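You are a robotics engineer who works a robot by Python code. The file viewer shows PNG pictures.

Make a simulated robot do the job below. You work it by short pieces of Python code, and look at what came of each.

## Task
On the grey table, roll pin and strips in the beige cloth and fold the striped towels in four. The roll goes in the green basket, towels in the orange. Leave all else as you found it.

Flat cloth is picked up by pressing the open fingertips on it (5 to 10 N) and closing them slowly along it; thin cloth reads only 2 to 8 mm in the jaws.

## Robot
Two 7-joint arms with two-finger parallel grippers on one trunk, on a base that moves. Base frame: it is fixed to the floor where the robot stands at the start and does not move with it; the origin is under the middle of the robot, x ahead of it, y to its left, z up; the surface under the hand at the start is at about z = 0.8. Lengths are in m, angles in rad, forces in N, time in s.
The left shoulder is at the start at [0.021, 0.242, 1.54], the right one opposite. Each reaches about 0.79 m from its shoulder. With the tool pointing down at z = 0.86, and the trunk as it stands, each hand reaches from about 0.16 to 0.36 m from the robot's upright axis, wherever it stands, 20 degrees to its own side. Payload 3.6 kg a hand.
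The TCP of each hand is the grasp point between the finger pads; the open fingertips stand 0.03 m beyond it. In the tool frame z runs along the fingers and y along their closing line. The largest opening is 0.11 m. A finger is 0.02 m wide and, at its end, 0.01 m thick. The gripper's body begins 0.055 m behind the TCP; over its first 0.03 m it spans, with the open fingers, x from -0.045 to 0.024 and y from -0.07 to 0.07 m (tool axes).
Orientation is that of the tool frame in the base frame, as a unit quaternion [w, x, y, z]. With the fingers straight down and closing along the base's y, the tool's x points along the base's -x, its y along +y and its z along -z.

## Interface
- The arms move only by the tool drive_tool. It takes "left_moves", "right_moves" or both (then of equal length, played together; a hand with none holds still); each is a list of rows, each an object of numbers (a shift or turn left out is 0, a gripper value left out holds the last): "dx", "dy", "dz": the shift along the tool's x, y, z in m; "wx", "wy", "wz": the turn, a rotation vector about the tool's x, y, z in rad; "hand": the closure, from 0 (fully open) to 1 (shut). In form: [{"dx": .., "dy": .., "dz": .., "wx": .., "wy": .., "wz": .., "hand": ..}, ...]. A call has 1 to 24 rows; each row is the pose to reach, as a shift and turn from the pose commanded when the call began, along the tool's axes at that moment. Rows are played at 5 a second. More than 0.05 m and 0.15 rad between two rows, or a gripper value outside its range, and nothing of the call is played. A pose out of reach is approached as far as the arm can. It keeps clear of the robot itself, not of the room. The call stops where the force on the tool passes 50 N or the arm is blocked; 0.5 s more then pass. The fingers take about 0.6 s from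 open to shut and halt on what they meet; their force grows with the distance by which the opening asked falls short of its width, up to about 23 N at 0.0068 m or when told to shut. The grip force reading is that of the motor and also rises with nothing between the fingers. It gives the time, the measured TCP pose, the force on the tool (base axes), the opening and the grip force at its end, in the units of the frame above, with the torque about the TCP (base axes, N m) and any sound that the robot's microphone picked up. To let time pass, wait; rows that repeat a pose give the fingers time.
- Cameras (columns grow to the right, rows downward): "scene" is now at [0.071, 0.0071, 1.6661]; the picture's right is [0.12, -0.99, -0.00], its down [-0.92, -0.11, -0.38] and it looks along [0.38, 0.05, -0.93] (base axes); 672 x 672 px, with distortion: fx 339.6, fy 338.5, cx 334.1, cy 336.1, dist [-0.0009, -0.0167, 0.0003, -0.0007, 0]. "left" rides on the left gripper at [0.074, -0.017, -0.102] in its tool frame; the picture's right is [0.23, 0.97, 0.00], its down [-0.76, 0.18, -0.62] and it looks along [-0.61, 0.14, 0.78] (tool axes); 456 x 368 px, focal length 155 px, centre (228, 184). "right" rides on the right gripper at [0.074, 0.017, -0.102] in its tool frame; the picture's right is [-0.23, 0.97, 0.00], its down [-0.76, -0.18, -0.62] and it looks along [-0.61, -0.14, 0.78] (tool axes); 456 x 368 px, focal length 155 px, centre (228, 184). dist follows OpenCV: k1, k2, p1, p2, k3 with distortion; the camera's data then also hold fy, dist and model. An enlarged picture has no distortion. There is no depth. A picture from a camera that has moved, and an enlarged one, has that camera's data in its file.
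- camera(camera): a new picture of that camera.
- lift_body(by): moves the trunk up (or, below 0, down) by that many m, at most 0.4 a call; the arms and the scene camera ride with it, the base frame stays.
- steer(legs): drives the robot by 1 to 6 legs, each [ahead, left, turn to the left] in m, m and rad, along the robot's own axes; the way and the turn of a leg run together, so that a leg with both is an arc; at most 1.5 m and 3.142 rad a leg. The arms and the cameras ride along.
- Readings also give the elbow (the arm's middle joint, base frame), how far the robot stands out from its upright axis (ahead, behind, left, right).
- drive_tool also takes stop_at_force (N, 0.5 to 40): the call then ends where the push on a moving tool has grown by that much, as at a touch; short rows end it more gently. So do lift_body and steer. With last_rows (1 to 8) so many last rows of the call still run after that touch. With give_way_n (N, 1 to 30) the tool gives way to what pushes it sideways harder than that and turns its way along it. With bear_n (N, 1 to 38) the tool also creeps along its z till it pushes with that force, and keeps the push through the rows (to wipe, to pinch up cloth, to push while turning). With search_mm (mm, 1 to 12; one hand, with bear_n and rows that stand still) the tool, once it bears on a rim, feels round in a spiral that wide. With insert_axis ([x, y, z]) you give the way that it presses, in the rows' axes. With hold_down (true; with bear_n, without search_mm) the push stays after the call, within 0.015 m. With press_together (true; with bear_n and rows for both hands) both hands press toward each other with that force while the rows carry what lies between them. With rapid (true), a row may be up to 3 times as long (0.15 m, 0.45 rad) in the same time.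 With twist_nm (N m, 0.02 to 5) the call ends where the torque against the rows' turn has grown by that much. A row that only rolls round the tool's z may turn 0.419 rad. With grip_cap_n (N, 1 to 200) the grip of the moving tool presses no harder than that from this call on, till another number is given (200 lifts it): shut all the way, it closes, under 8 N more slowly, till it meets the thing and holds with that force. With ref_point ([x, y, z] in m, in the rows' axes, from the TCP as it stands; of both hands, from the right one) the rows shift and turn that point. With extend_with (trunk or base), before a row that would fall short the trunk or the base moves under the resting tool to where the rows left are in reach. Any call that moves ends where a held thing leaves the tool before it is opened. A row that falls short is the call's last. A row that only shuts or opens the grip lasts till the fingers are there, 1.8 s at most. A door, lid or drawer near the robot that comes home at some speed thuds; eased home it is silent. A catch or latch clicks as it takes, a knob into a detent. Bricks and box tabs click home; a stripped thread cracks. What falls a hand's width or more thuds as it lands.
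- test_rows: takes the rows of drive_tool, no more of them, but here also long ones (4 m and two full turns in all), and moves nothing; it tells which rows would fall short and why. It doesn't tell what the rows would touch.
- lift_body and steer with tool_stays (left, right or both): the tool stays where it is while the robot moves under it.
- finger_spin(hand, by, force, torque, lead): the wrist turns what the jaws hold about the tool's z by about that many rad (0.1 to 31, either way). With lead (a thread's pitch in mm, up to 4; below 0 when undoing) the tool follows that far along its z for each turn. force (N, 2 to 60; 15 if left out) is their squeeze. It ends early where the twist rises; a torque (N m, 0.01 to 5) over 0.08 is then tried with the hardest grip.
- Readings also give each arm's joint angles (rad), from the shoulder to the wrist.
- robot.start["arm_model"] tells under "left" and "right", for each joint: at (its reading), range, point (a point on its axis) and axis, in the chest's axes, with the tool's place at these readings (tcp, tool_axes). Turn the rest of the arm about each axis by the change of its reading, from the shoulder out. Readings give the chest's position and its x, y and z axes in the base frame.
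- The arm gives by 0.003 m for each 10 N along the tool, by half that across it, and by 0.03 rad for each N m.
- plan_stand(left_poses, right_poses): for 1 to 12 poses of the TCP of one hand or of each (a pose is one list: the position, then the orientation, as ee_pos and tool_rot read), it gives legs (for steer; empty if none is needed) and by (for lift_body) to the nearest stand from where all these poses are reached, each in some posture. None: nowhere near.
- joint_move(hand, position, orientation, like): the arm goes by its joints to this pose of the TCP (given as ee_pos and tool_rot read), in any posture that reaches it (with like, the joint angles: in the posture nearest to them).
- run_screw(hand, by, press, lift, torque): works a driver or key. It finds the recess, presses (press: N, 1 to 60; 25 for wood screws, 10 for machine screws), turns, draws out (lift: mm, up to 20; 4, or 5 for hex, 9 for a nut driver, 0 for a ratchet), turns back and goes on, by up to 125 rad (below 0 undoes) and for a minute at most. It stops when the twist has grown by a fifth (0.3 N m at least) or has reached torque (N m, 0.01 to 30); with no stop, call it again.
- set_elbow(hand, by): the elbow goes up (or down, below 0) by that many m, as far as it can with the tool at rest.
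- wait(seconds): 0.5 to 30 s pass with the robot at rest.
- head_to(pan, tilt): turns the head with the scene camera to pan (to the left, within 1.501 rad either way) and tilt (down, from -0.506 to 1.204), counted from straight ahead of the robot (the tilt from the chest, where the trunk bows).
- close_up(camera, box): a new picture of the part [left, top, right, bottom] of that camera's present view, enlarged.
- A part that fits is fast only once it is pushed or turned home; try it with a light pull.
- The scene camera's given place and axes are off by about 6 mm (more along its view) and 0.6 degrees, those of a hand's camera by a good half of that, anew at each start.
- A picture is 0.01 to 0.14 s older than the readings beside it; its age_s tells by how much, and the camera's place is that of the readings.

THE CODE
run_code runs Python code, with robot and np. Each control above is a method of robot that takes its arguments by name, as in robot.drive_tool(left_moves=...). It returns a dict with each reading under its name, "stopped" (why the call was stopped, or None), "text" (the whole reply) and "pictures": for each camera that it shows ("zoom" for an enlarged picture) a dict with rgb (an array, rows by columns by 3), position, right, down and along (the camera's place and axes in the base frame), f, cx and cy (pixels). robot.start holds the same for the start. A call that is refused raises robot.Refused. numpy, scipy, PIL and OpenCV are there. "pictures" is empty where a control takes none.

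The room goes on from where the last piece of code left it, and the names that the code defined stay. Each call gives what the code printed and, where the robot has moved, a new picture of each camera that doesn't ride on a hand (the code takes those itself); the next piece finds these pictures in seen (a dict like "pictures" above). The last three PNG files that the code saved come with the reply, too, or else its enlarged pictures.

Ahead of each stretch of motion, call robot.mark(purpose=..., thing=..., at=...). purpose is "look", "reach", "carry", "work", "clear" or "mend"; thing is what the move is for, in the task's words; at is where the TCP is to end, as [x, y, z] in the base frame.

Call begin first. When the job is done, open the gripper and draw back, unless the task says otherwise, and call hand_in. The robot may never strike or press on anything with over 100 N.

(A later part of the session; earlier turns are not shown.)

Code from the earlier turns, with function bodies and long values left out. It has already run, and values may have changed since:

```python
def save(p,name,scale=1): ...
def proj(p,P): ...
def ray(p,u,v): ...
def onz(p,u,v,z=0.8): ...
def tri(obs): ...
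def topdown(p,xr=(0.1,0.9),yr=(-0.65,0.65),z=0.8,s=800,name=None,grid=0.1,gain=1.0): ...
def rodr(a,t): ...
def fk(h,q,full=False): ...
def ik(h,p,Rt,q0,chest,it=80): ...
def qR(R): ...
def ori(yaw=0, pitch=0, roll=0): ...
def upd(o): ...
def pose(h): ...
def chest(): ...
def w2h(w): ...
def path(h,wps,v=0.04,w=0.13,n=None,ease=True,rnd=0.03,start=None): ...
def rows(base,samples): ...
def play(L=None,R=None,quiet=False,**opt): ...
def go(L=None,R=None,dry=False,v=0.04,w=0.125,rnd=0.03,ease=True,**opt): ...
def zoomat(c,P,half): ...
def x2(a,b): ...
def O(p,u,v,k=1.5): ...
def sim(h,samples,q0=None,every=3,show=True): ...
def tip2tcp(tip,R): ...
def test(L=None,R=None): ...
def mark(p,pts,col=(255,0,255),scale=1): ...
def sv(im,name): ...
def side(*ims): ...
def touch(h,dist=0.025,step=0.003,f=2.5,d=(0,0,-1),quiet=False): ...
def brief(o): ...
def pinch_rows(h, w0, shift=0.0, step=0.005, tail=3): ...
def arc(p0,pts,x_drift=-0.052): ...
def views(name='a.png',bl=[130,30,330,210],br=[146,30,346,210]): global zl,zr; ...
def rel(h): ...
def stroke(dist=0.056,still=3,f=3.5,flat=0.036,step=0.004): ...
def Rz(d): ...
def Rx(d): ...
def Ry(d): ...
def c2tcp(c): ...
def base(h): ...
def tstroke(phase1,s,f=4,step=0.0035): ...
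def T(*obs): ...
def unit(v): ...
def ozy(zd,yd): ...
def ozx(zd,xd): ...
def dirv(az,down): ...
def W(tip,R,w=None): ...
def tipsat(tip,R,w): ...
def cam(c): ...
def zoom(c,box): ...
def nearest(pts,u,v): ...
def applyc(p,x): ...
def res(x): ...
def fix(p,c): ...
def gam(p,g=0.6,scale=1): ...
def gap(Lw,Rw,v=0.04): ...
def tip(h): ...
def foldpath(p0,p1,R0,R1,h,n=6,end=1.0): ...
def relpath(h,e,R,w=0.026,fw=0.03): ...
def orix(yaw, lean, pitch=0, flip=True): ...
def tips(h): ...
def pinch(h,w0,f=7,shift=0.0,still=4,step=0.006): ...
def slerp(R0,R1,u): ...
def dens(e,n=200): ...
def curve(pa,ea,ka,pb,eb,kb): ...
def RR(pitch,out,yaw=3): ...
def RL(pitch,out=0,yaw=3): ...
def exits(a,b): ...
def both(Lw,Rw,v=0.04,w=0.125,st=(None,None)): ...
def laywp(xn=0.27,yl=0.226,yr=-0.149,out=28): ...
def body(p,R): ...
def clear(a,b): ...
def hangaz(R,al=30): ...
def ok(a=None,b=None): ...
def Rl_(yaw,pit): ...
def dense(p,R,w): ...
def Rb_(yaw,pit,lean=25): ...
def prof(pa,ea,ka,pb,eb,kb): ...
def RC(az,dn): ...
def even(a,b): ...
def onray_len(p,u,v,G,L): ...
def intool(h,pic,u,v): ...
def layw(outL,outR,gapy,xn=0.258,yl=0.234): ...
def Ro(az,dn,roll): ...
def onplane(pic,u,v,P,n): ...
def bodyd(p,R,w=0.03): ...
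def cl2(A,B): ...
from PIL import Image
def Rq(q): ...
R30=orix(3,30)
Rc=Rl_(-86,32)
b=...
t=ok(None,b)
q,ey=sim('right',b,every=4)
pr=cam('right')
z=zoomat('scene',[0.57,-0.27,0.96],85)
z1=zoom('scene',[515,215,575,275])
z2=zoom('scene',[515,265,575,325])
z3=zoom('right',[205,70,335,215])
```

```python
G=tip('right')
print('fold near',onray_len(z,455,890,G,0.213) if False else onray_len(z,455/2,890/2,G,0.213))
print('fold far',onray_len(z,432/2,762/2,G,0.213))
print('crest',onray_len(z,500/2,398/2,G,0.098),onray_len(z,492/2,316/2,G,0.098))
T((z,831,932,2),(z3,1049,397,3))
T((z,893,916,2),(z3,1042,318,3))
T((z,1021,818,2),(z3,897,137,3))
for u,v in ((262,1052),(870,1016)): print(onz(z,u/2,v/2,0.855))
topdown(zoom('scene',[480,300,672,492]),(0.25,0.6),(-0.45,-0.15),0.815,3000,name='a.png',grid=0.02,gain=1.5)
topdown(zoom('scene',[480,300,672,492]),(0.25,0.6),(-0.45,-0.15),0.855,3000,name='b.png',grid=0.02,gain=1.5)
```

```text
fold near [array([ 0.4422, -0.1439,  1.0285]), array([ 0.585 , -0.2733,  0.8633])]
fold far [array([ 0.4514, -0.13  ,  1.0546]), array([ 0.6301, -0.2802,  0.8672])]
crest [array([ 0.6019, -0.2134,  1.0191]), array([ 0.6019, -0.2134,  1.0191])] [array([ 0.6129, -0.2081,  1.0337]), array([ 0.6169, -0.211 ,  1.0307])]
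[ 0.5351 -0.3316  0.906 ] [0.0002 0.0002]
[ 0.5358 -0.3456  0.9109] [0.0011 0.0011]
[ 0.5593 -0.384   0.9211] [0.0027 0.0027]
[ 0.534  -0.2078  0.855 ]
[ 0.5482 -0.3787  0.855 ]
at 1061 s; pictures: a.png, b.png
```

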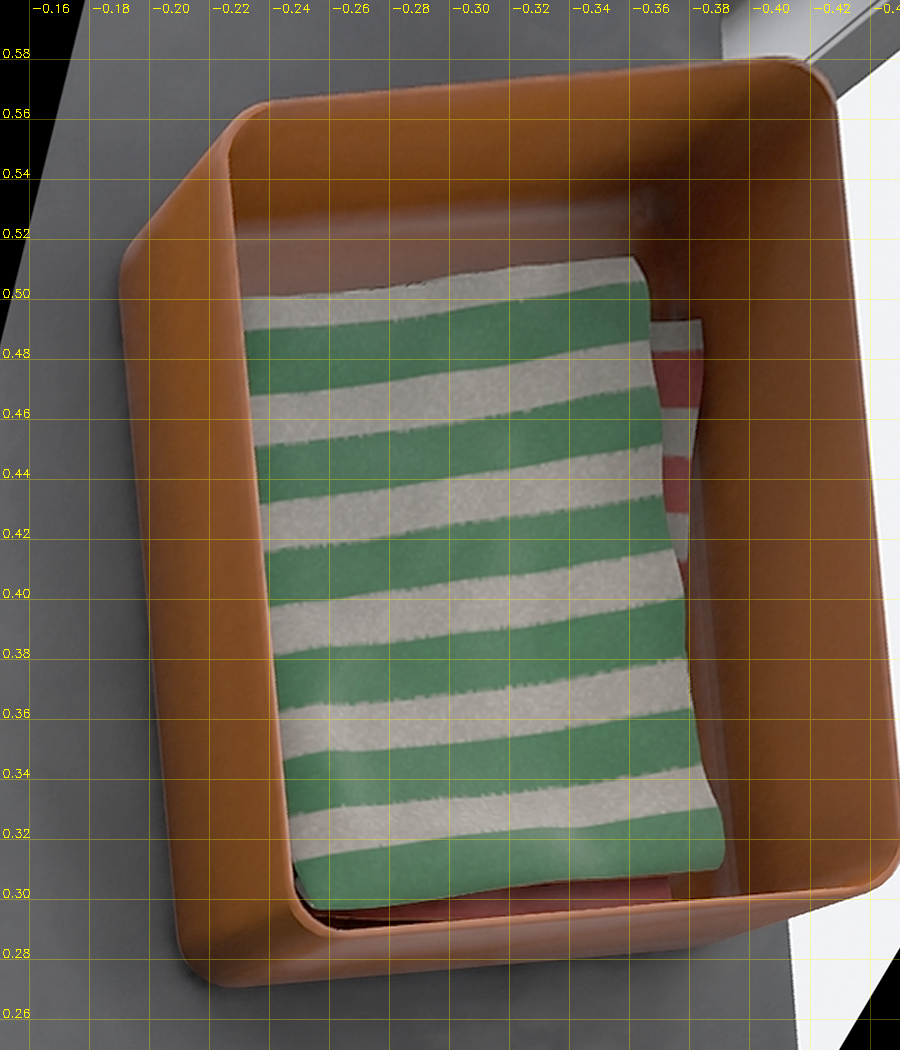

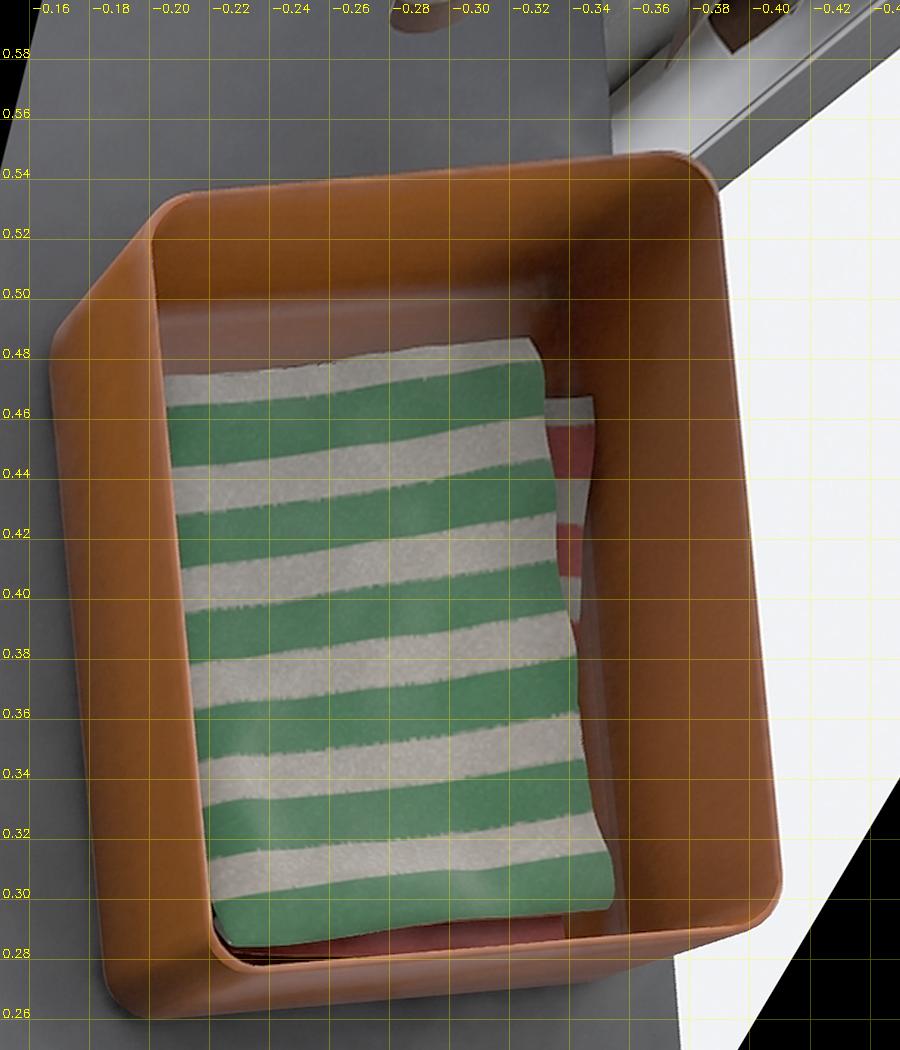

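```python
b=path('right',[W([0.610,-0.288,1.05],Rl_(-82,32)),W([0.610,-0.289,1.014],Rl_(-80,33)),W([0.57,-0.295,1.006],Rl_(-80,36)),W([0.525,-0.302,1.0],Rl_(-80,38))],v=0.012,w=0.08,rnd=0.012)
t=ok(None,b);print(len(b),t)
q,ey=sim('right',b,every=5)
assert 'every row' in t
robot.mark(purpose="carry",thing="brown striped towel",at=[float(v) for v in b[-1][0]])
r=play(None,b)
print(tip('right'))
pr=cam('right')
Image.fromarray(np.array(gam(pr,0.7))).resize((1368,1104),Image.LANCZOS).save('a.png')
z=zoomat('scene',[0.53,-0.28,0.9],85); Image.fromarray(np.array(gam(z,0.75))).resize((1344,1344)).save('b.png')
```

```text
16 every row is in reach
r 0 [ 0.576 -0.277  1.092] el [ 0.24 -0.29  1.12] q [ 0.82  0.81 -0.45  1.7   1.01 -2.12 -0.49] err 0.0002
r 5 [ 0.594 -0.275  1.046] el [ 0.23 -0.29  1.11] q [ 0.77  0.82 -0.52  1.62  0.87 -1.83 -0.62] err 0.0002
r 10 [ 0.55  -0.282  1.026] el [ 0.18 -0.33  1.11] q [ 0.57  0.95 -0.47  1.82  0.84 -1.74 -0.52] err 0.0000
r 15 [ 0.507 -0.289  1.02 ] el [ 0.14 -0.35  1.13] q [ 0.38  1.09 -0.41  1.99  0.82 -1.69 -0.4 ] err 0.0001
t=1064.8 stop=None
 l p=[0.4278, 0.2894, 1.0274] F=[0.6, -0.3, 0.3] w=0.0259 gf=0.0 q=[0.88, 0.44, -0.94, 2.1, 1.54, -2.47, 0.52] el=[0.24, 0.52, 1.08]
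 r p=[0.5074, -0.2885, 1.0193] F=[-0.9, -0.6, 0.5] w=0.0035 gf=23.3 q=[0.36, 1.07, -0.39, 1.99, 0.82, -1.69, -0.41] el=[0.14, -0.35, 1.12]
 !! stops so far: 1
[ 0.5258 -0.3015  0.9995]
at 1065 s; pictures: scene, a.png, b.png
```

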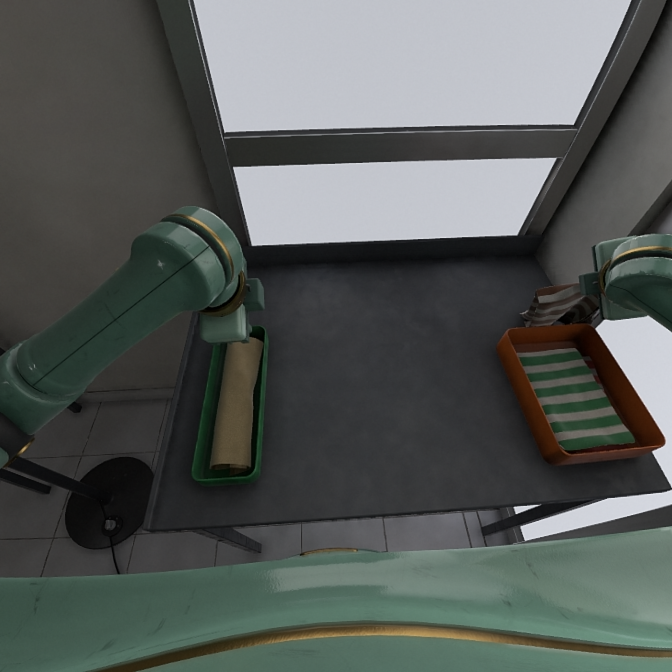

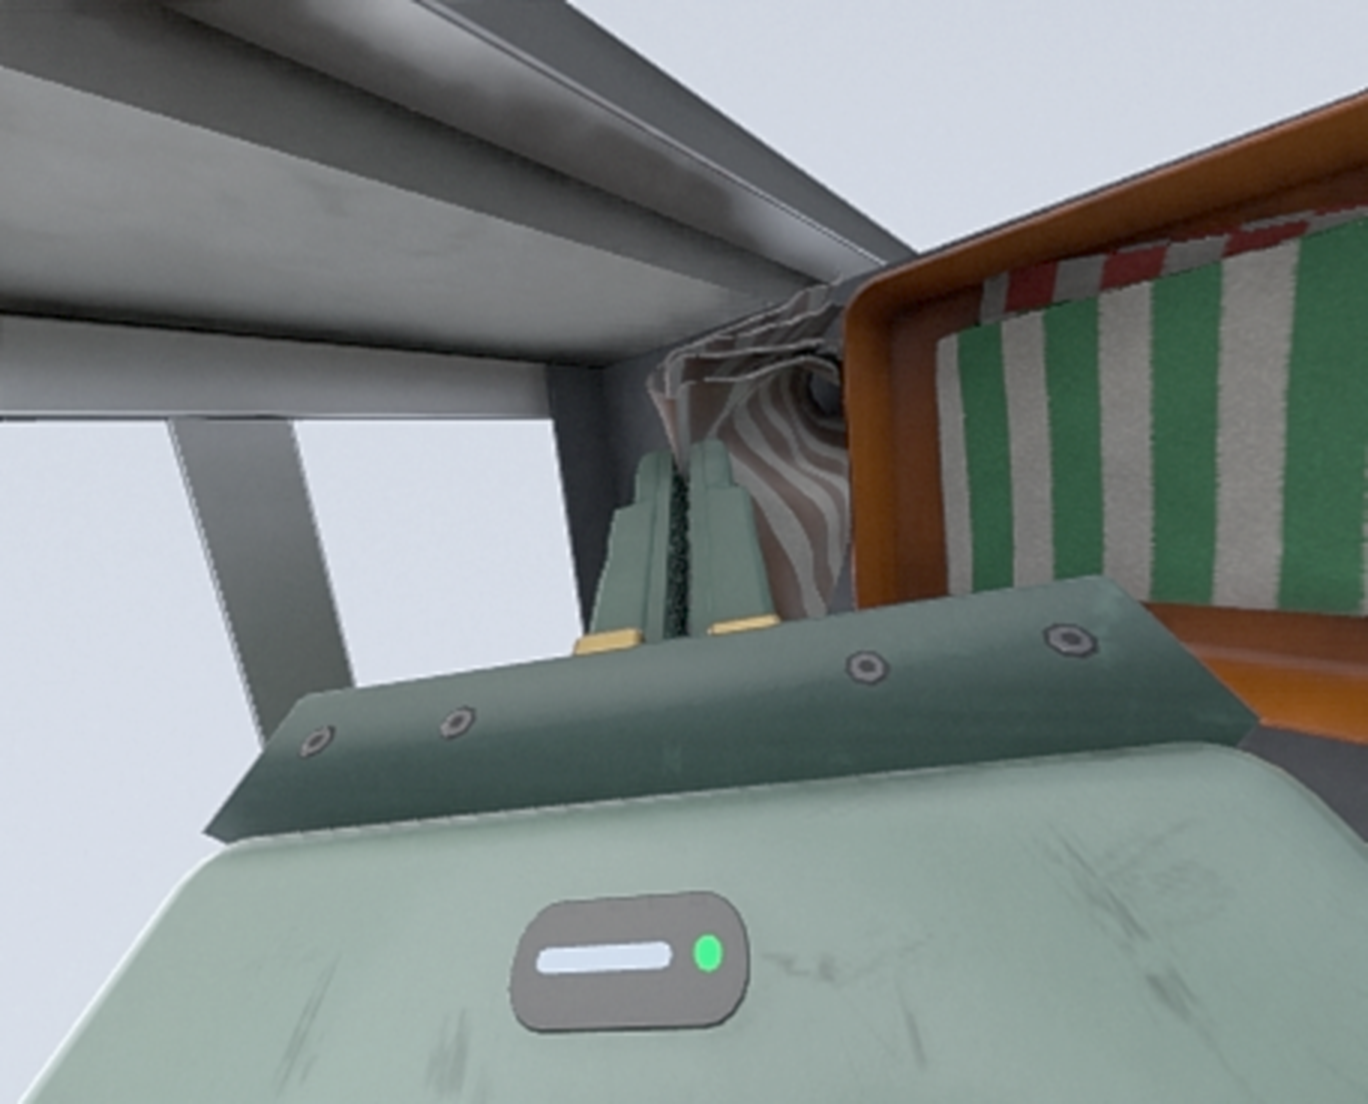

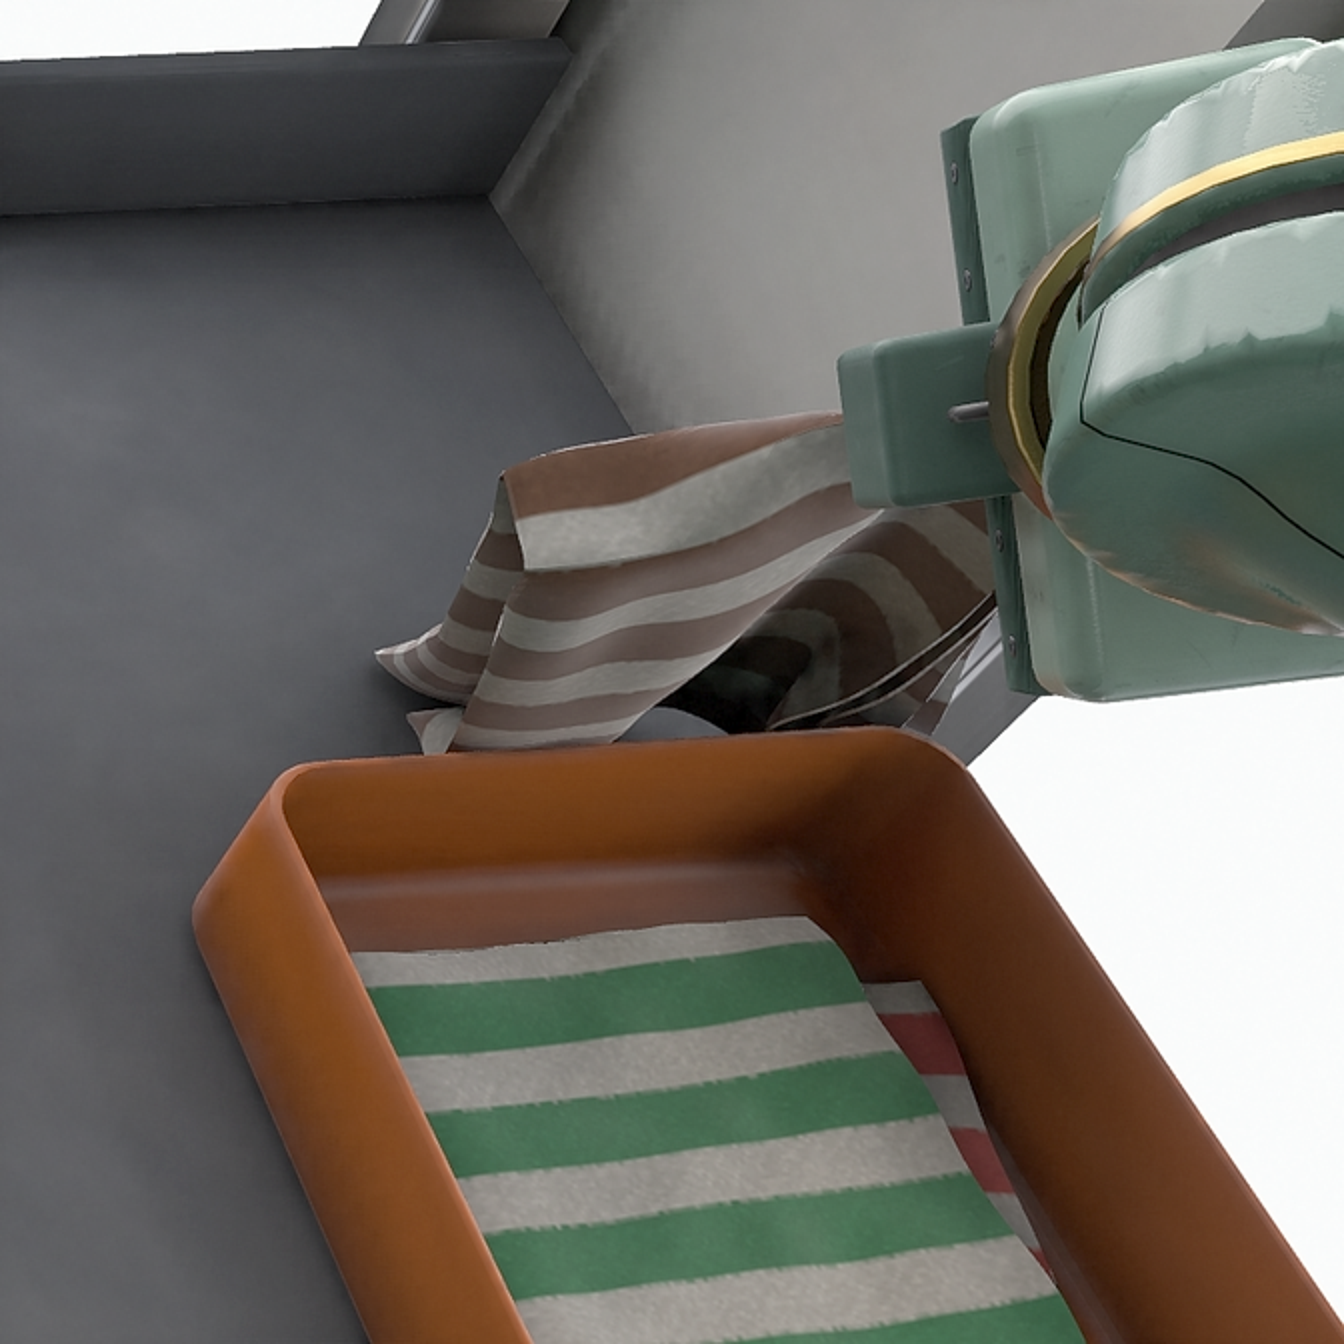

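```python
z3=zoom('right',[235,85,305,160])
Image.fromarray(np.array(gam(z3,0.5))).resize((1368,1104),Image.LANCZOS).save('a.png')
z1=zoom('scene',[550,280,610,340])
Image.fromarray(np.array(gam(z1,0.45))).resize((1344,1344)).save('b.png')
```

```text
at 1065 s; pictures: a.png, b.png
```

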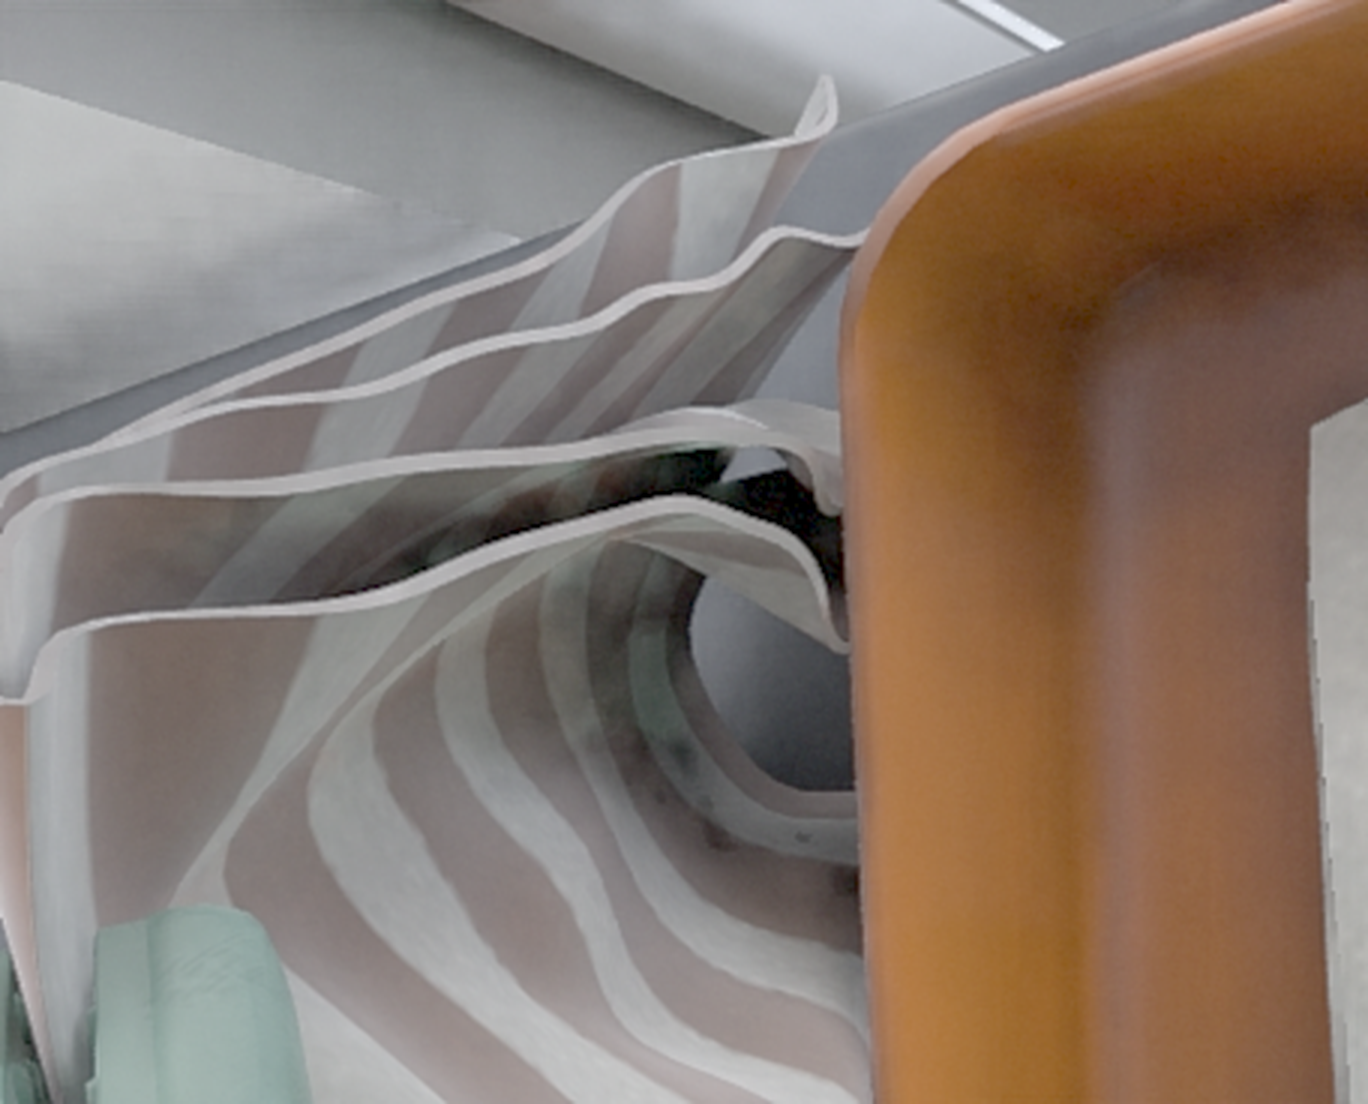

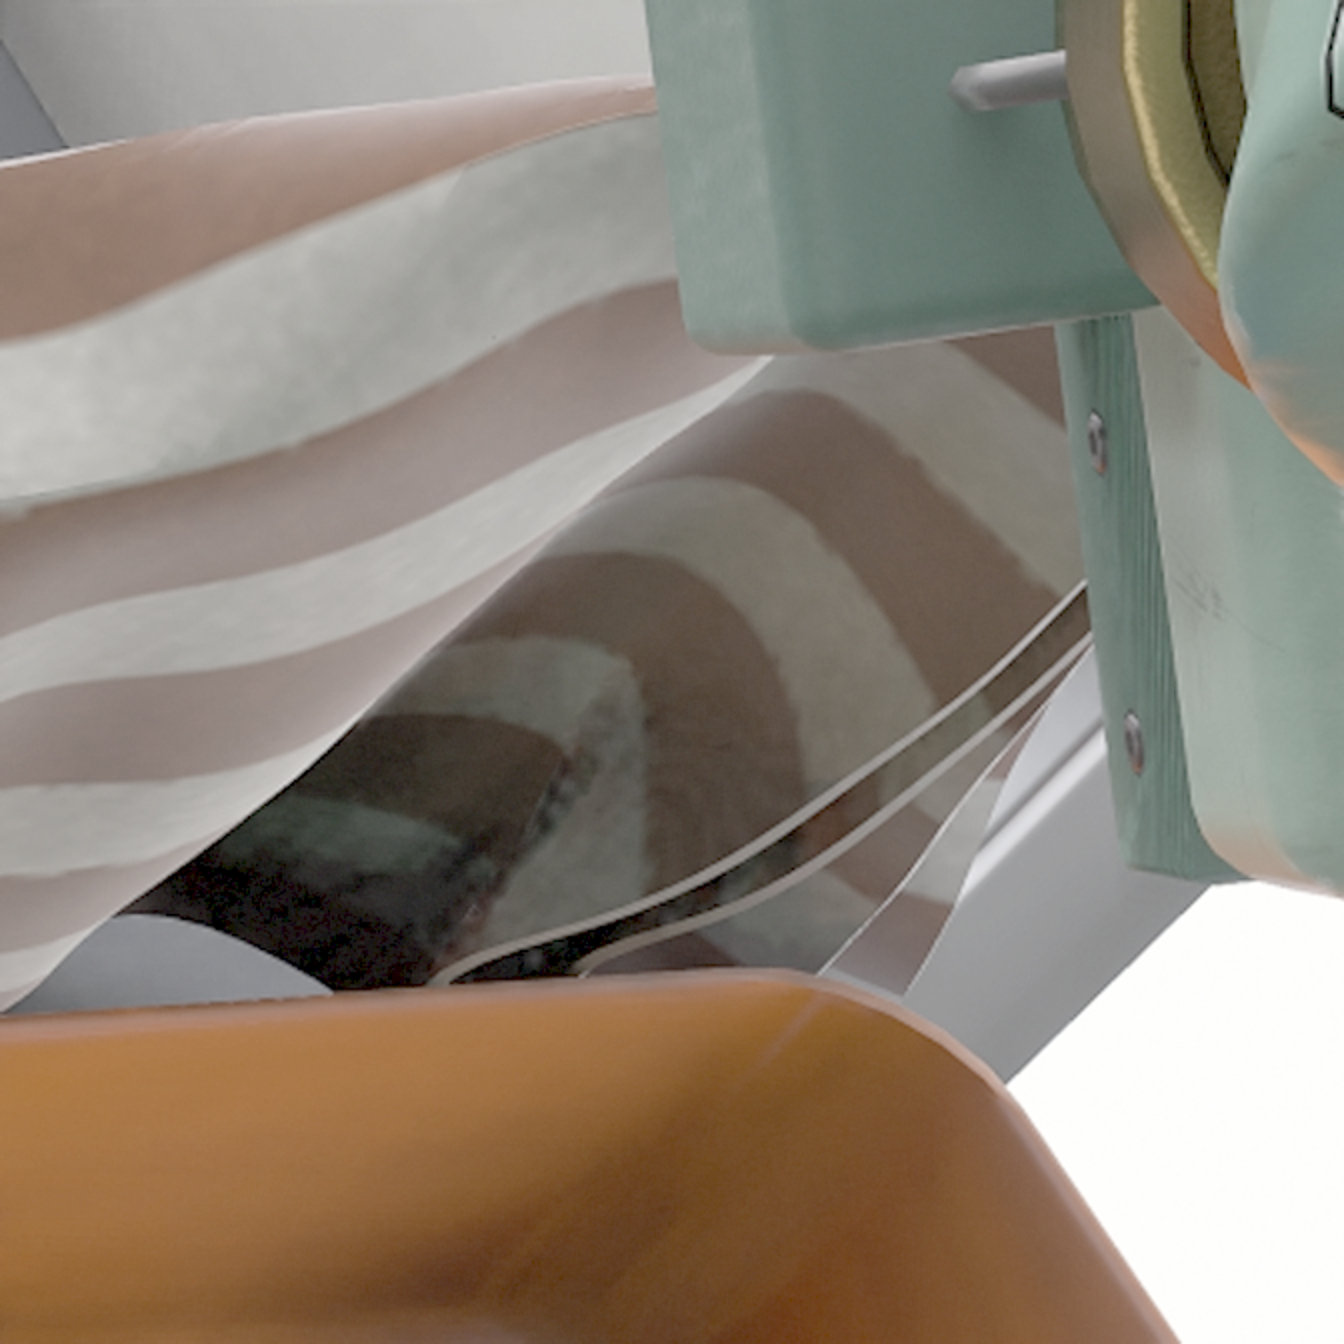

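```python
def Rk(yaw,pit,lean): return Rz(yaw+86)@orix(-86,lean,pit)
for cand in [(-62,10,45),(-62,15,42),(-60,20,40)]:
    b=path('right',[W([0.56,-0.302,1.022],Rk(-76,32,33)),W([0.595,-0.305,1.036],Rk(*cand))],v=0.014,w=0.08,rnd=0.012)
    t=ok(None,b);print(cand,len(b),t)
    q,ey=sim('right',b,every=5)
```

```text
(-62, 10, 45) 10 every row is in reach
r 0 [ 0.515 -0.288  1.024] el [ 0.15 -0.35  1.12] q [ 0.41  1.05 -0.4   1.96  0.84 -1.72 -0.45] err 0.0000
r 5 [ 0.559 -0.288  1.049] el [ 0.21 -0.32  1.12] q [ 0.71  0.91 -0.53  1.75  0.94 -1.93 -0.74] err 0.0000
r 9 [ 0.582 -0.288  1.057] el [ 0.24 -0.3   1.12] q [ 0.86  0.83 -0.63  1.6   0.93 -2.03 -0.94] err 0.0001
(-62, 15, 42) 9 every row is in reach
r 0 [ 0.515 -0.288  1.024] el [ 0.15 -0.35  1.12] q [ 0.41  1.05 -0.4   1.96  0.84 -1.72 -0.45] err 0.0000
r 5 [ 0.562 -0.289  1.05 ] el [ 0.21 -0.32  1.12] q [ 0.71  0.92 -0.52  1.74  0.94 -1.89 -0.76] err 0.0000
r 8 [ 0.58  -0.29   1.057] el [ 0.23 -0.31  1.13] q [ 0.82  0.87 -0.59  1.64  0.95 -1.94 -0.94] err 0.0001
(-60, 20, 40) 9 every row is in reach
r 0 [ 0.514 -0.288  1.024] el [ 0.15 -0.35  1.12] q [ 0.41  1.05 -0.4   1.96  0.84 -1.71 -0.45] err 0.0000
r 5 [ 0.56 -0.29  1.05] el [ 0.2  -0.33  1.12] q [ 0.67  0.96 -0.5   1.77  0.93 -1.81 -0.77] err 0.0002
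r 8 [ 0.578 -0.292  1.057] el [ 0.21 -0.32  1.13] q [ 0.76  0.93 -0.55  1.69  0.95 -1.8  -0.98] err 0.0001
at 1065 s; pictures: scene
```

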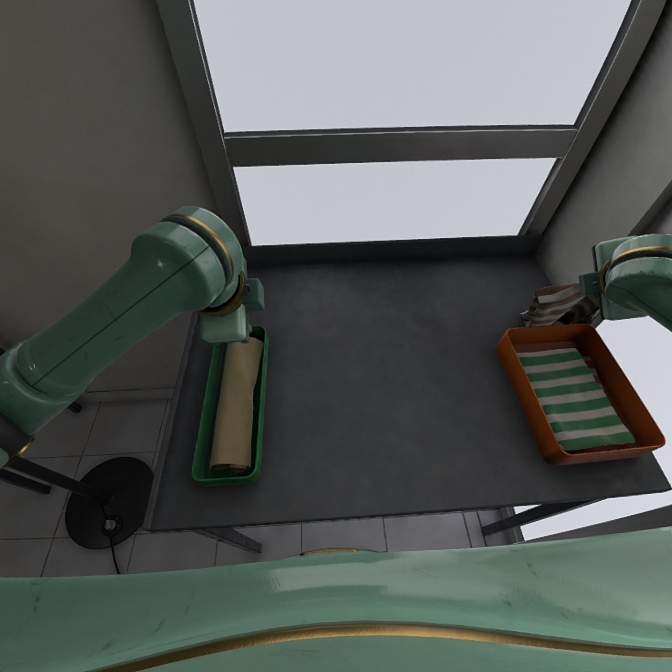

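```python
b=path('right',[W([0.56,-0.300,1.022],Rk(-76,32,33)),W([0.598,-0.298,1.038],Rk(-62,12,44))],v=0.012,w=0.07,rnd=0.012)
robot.mark(purpose="mend",thing="brown striped towel",at=[float(v) for v in b[-1][0]])
r=play(None,b)
print(tip('right'))
import time; time.sleep(0.8)
z3=zoom('right',[180,40,350,200])
Image.fromarray(np.array(gam(z3,0.55))).resize((1368,1104),Image.LANCZOS).save('a.png')
z=zoomat('scene',[0.58,-0.28,0.92],65); Image.fromarray(np.array(gam(z,0.6))).resize((1344,1344)).save('b.png')
```

```text
t=1067.5 stop=None
 l p=[0.4278, 0.2894, 1.0275] F=[0.4, -0.1, 0.3] w=0.0259 gf=0.1 q=[0.88, 0.44, -0.94, 2.1, 1.54, -2.47, 0.52] el=[0.24, 0.52, 1.08]
 r p=[0.5836, -0.2811, 1.0585] F=[-0.7, -0.2, 0.6] w=0.0035 gf=23.4 q=[0.86, 0.83, -0.62, 1.61, 0.94, -2.03, -0.92] el=[0.24, -0.29, 1.12]
 !! stops so far: 1
[ 0.5974 -0.2977  1.0377]
at 1069 s; pictures: scene, a.png, b.png
```

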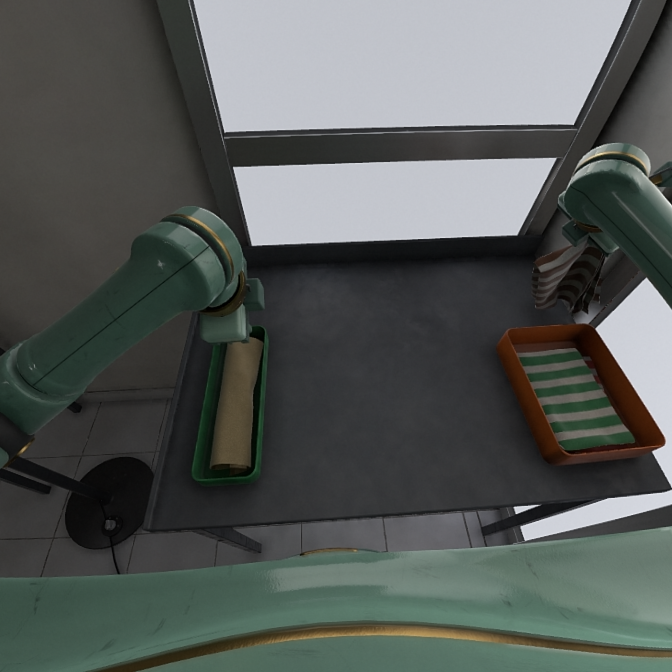

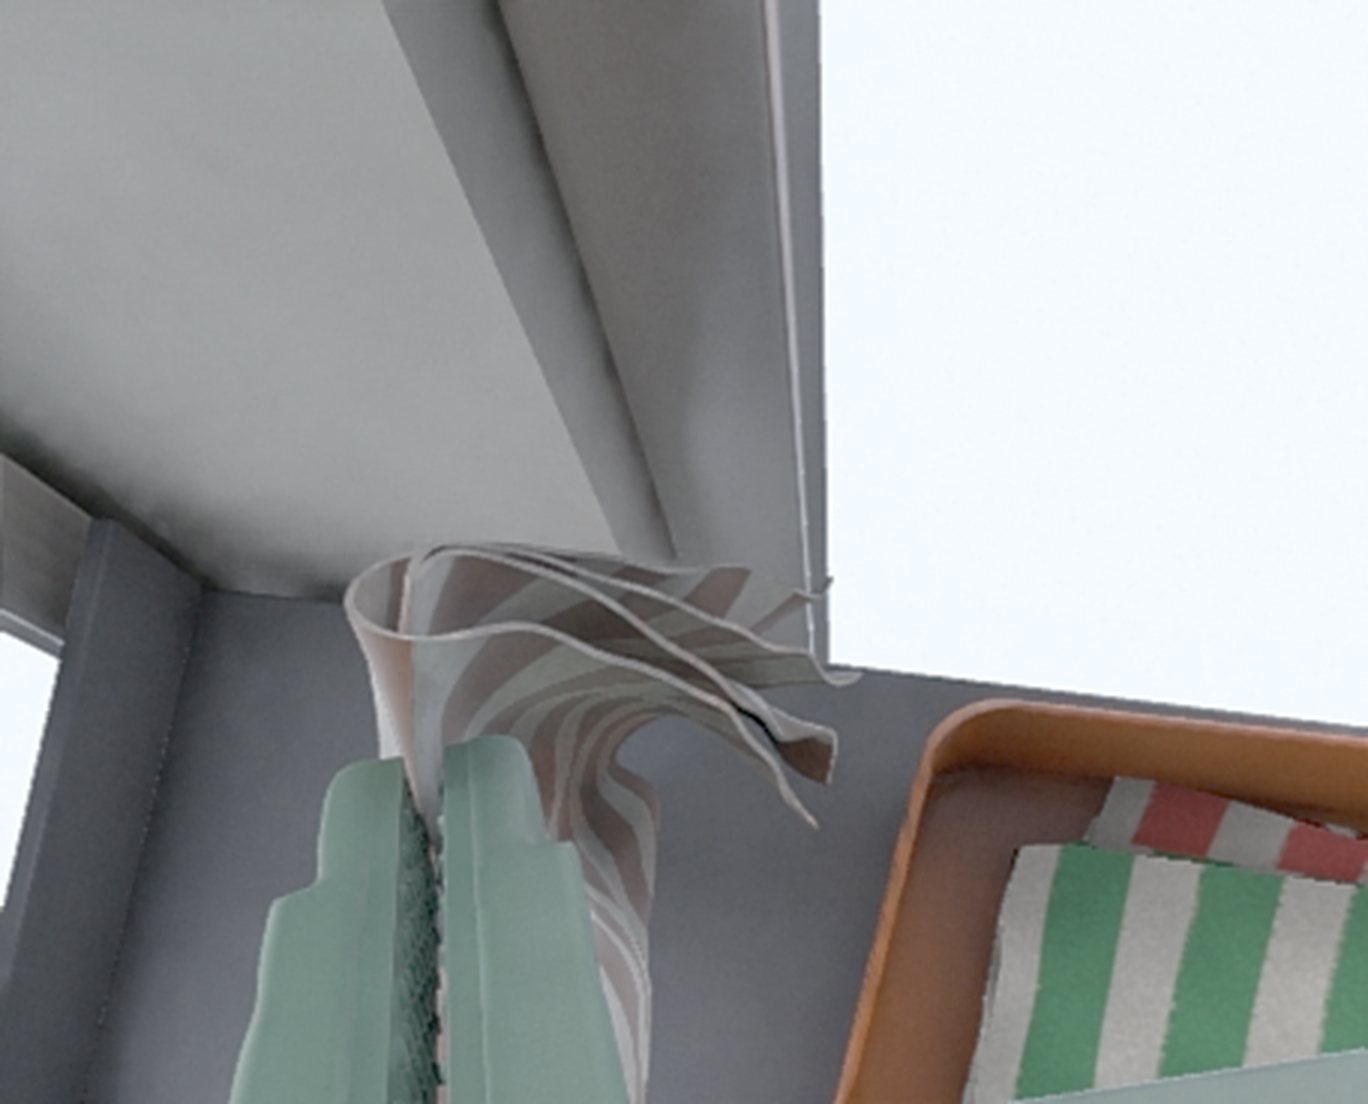

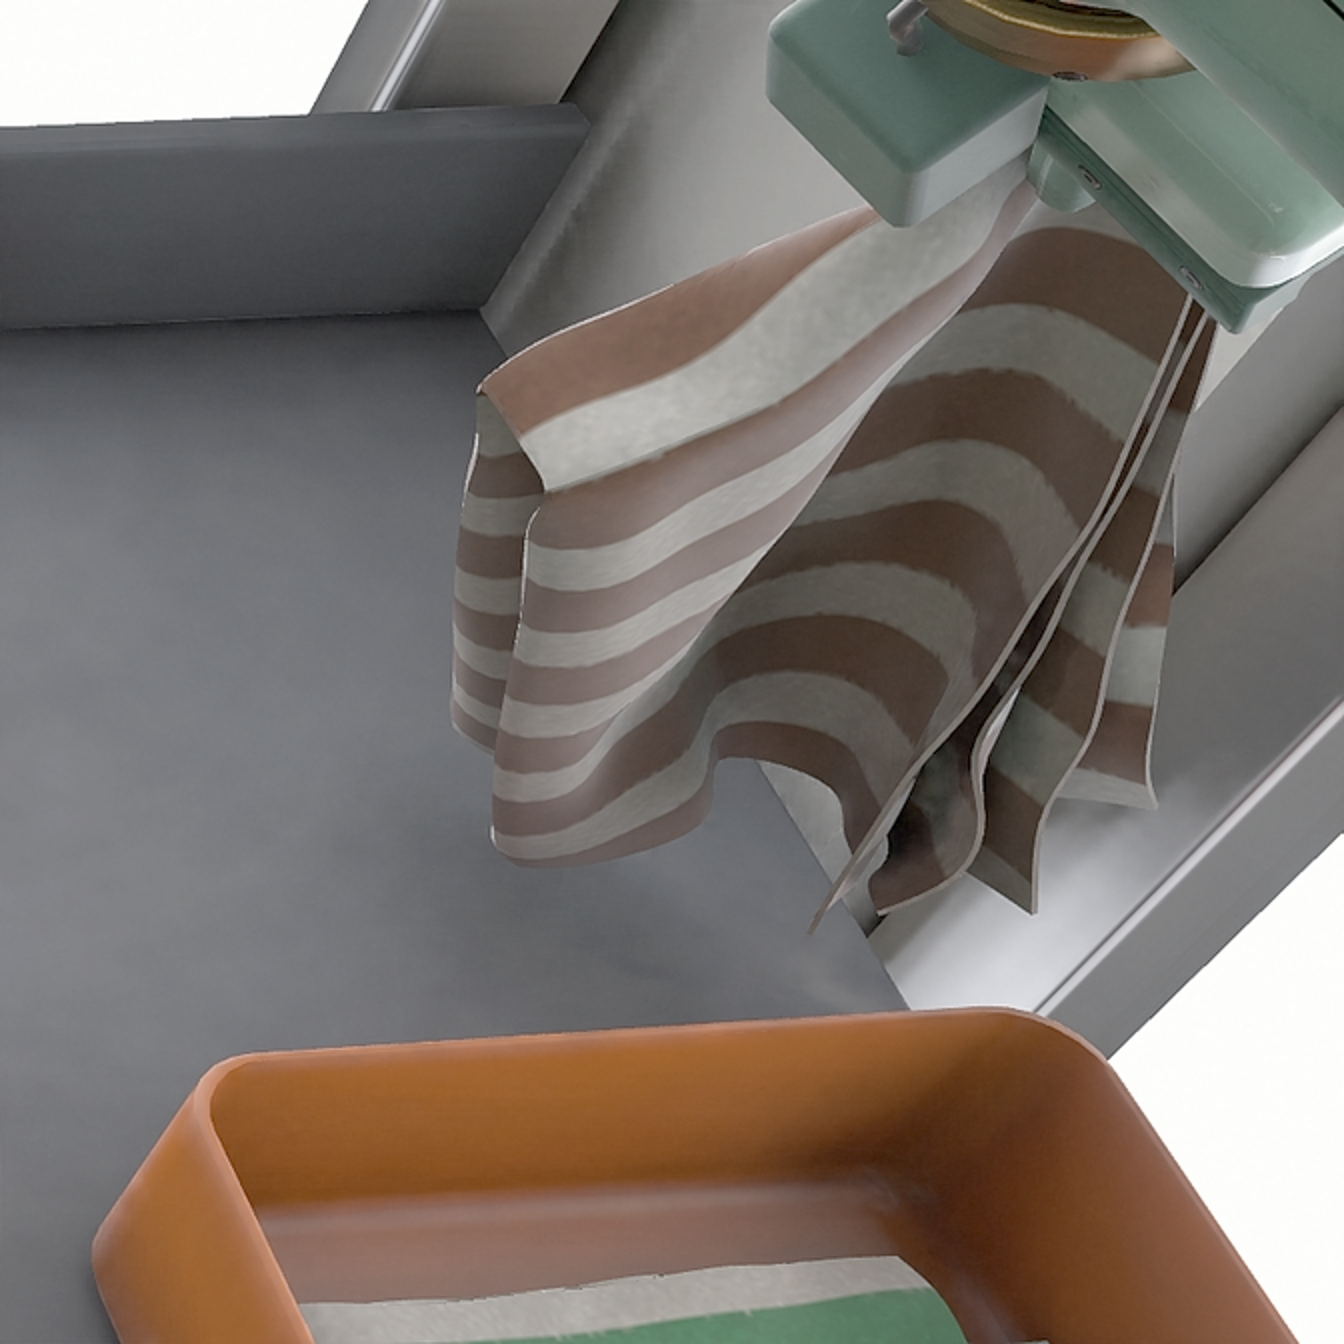

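```python
for s_,r_ in (((809,934),(817,828)),((880,914),(830,781)),((1034,912),(860,677)),((1156,806),(831,579))):
    T((z,*s_,2),(z3,*r_,3))
ea=[(856,860),(838,800),(800,772),(760,757),(718,760),(713,800),(690,830),(620,853),(550,866)]
eb=[(817,828),(780,775),(740,742),(700,722),(665,715),(635,728),(617,755),(640,775),(658,795),(660,830),(652,900)]
c=curve(z,ea,2,z3,eb,3)
G=tip('right')
print(onray_len(z,497/2,845/2,G,0.213)[1],onray_len(z,452/2,722/2,G,0.213)[1])
```

```text
[ 0.5624 -0.3388  0.8602] [0.0026 0.0026]
[ 0.5626 -0.3506  0.8665] [0.003 0.003]
[ 0.5624 -0.3798  0.8689] [0.0019 0.0019]
[ 0.5747 -0.3972  0.8885] [0.0013 0.0013]
Traceback (most recent call last):
  File "code445", line 5, in <module>
    c=curve(z,ea,2,z3,eb,3)
  File "code125", line 10, in curve
    d=dens(eb);out=[]
  File "code125", line 8, in dens
    t=np.r_[0,np.cumsum(np.linalg.norm(np.diff(e,axis=0),axis=1))];u=np.linspace(0,t[-1],n);return np.c_[np.interp(u,t,e[:,0]),np.interp(u,t,e[:,1])]
                                                                                                                       ~^^^^^
TypeError: list indices must be integers or slices, not tuple
at 1069 s; pictures: none, as the robot has not moved
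```

```python
c=curve(z,np.array(ea,float),2,z3,np.array(eb,float),3)
G=tip('right')
print(onray_len(z,497/2,845/2,G,0.213)[1],onray_len(z,452/2,722/2,G,0.213)[1])
print('open edge of near layer')
ea2=np.array([(809,934),(860,850),(925,760),(1000,670),(1080,540),(1140,410),(1190,300)],float)
eb2=np.array([(817,828),(790,790),(750,730),(700,692),(620,660),(550,628),(500,625),(420,638)],float)
c2=curve(z,ea2,2,z3,eb2,3)
```

```text
[ 0.591 -0.362  0.852] 0.0001 57
[ 0.608 -0.365  0.852] 0.0001 84
[ 0.619 -0.363  0.85 ] 0.0001 101
[ 0.603 -0.336  0.871] 0.0 153
[ 0.599 -0.323  0.875] 0.0 174
[ 0.606 -0.336  0.855] 0.0 158
[ 0.633 -0.363  0.813] 0.0 116
[ 0.606 -0.325  0.837] 0.0001 179
[ 0.605 -0.312  0.833] 0.0006 199
[ 0.6174 -0.307   0.8258] [ 0.6497 -0.305   0.8313]
open edge of near layer
[ 0.606 -0.383  0.809] 0.0 65
[ 0.605 -0.377  0.839] 0.0 72
[ 0.6   -0.368  0.874] 0.0001 75
[ 0.589 -0.355  0.913] 0.0 70
[ 0.587 -0.346  0.951] 0.0 81
[ 0.59  -0.339  0.981] 0.0 102
[ 0.592 -0.334  1.005] 0.0 124
at 1069 s; pictures: none, as the robot has not moved
```

```python
print(chest()[0],np.round(chest()[1],2))
def planB(p0=-10,p1=-25,lean=30):
    A_=[W([0.58,-0.298,1.085],Rk(-68,10,40)),W([0.42,-0.305,1.095],Rk(-80,0,34)),W([0.245,-0.31,1.085],Rk(-86,p0,lean)),W([0.225,-0.31,1.02],Rk(-86,p0,lean))]
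    B_=[W([0.30,-0.31,1.0],Rk(-86,p1,lean)),W([0.358,-0.312,0.979],Rk(-86,p1,lean)),W([0.408,-0.315,0.949],Rk(-86,p1,lean)),W([0.447,-0.318,0.916],Rk(-86,p1,lean)),W([0.473,-0.32,0.885],Rk(-86,p1,lean)),W([0.49,-0.322,0.86],Rk(-86,p1,lean))]
    return A_,B_
A_,B_=planB()
b1=path('right',A_,v=0.03,w=0.1)
b2=path('right',B_,v=0.02,w=0.1,start=b1[-1])
print(len(b1),len(b2))
print(ok(None,b1))
q,ey=sim('right',b1,every=3)
q2,ey2=sim('right',b2,q0=q,every=3)
print(ok(None,b1[::2]+b2[::2]+[b2[-1]]))
am=robot.start['arm_model']['right']; print([j['range'] for j in am['joints']] if 'joints' in am else am)
```

```text
[0.0182 0.1521 1.2684] [[ 0.99 -0.07  0.08]
 [ 0.07  1.    0.01]
 [-0.08  0.    1.  ]]
17 19
right hand would fall short: row 15, 16, 17 (row 15: joint 4 at its end (1 is at the shoulder); short by 0.018 m and 0.0 rad; the last pose is in reach with the trunk moved by 0.05 m; with extend_with the robot looks for a place from which the rows are in reach)
r 0 [ 0.579 -0.281  1.074] el [ 0.25 -0.29  1.13] q [ 0.88  0.82 -0.59  1.62  1.01 -2.13 -0.89] err 0.0000
r 3 [ 0.523 -0.284  1.111] el [ 0.24 -0.29  1.12] q [ 0.84  0.81 -0.41  1.78  1.53 -2.79 -0.43] err 0.0000
r 6 [ 0.437 -0.288  1.118] el [ 0.19 -0.36  1.22] q [ 1.14  1.22 -0.94  2.02  2.17 -2.83  0.1 ] err 0.0000
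r 9 [ 0.351 -0.291  1.116] el [ 0.14 -0.39  1.25] q [ 1.27  1.44 -1.12  2.25  2.42 -2.83  0.29] err 0.0000
r 12 [ 0.266 -0.294  1.11 ] el [ 0.08 -0.4   1.28] q [ 1.25  1.66 -1.16  2.46  2.47 -2.7   0.27] err 0.0000
r 15 [ 0.232 -0.295  1.057] el [ 0.09 -0.38  1.36] q [ 0.17  1.91 -0.49  2.46  1.9  -1.9  -0.13] err 0.0184
r 16 [ 0.228 -0.295  1.046] el [ 0.11 -0.37  1.38] q [-0.01  2.   -0.42  2.46  1.8  -1.71 -0.16] err 0.0189
r 0 [ 0.238 -0.295  1.043] el [ 0.11 -0.37  1.38] q [-0.04  2.   -0.38  2.49  1.8  -1.74 -0.12] err 0.0000
r 3 [ 0.29  -0.295  1.029] el [ 0.17 -0.36  1.36] q [-0.56  2.    0.15  2.21  2.04 -1.87 -0.22] err 0.0000
r 6 [ 0.344 -0.296  1.012] el [ 0.23 -0.33  1.35] q [-0.85  2.14  0.36  1.95  2.12 -1.79 -0.38] err 0.0000
r 9 [ 0.395 -0.299  0.987] el [ 0.27 -0.31  1.33] q [-1.05  2.26  0.48  1.7   2.14 -1.72 -0.51] err 0.0000
r 12 [ 0.441 -0.302  0.953] el [ 0.32 -0.24  1.33] q [-1.13  2.55  0.24  1.44  2.29 -1.38 -0.8 ] err 0.0043
r 15 [ 0.48  -0.305  0.912] el [ 0.32 -0.24  1.33] q [-1.13  2.55  0.21  1.42  2.26 -1.25 -0.87] err 0.0527
r 18 [ 0.5   -0.307  0.884] el [ 0.32 -0.24  1.33] q [-1.13  2.55  0.19  1.43  2.23 -1.17 -0.9 ] err 0.0829
right hand would fall short: row 8, 9 (row 8: joint 4 at its end (1 is at the shoulder); short by 0.012 m and 0.0 rad; another posture of the arm reaches the last pose; with extend_with the robot looks for a place from which the rows are in reach)
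{'at': [0.78784, 0.54768, -1.43012, 1.21946, 1.36153, -1.29137, 1.13202], 'range': [[-1.15192, 2.96706], [-0.40143, 2.56563], [-2.56563, 2.56563], [0.03491, 2.51327], [-2.86234, 2.86234], [-2.86234, 2.86234], [-3.00197, 3.00197]], 'point': [[0.0195, -0.1736, 0.0003], [0.0195, -0.2416, 0.0003], [0.0761, -0.2903, -0.0561], [0.2219, -0.3794, -0.1952], [0.2932, -0.3456, -0.251], [0.4194, -0.2252, -0.3402], [0.4197, -0.2254, -0.3952]], 'axis': [[0.0, -1.0, 0.0001], [-0.7052, -0.0001, -0.709], [0.6053, -0.5208, -0.602], [0.6464, -0.1197, 0.7535], [0.6444, 0.6144, -0.4553], [0.7846, -0.3748, -0.4939], [0.0063, -0.0038, -1.0]], 'slides': [False, False, False, False, False, False, False], 'tcp': [0.4205, -0.226, -0.5302], 'tool_axes': [[-1.0, 0.0065, -0.0063], [0.0065, 1.0, -0.0037], [0.0063, -0.0038, -1.0]]}
at 1069 s; pictures: scene
```

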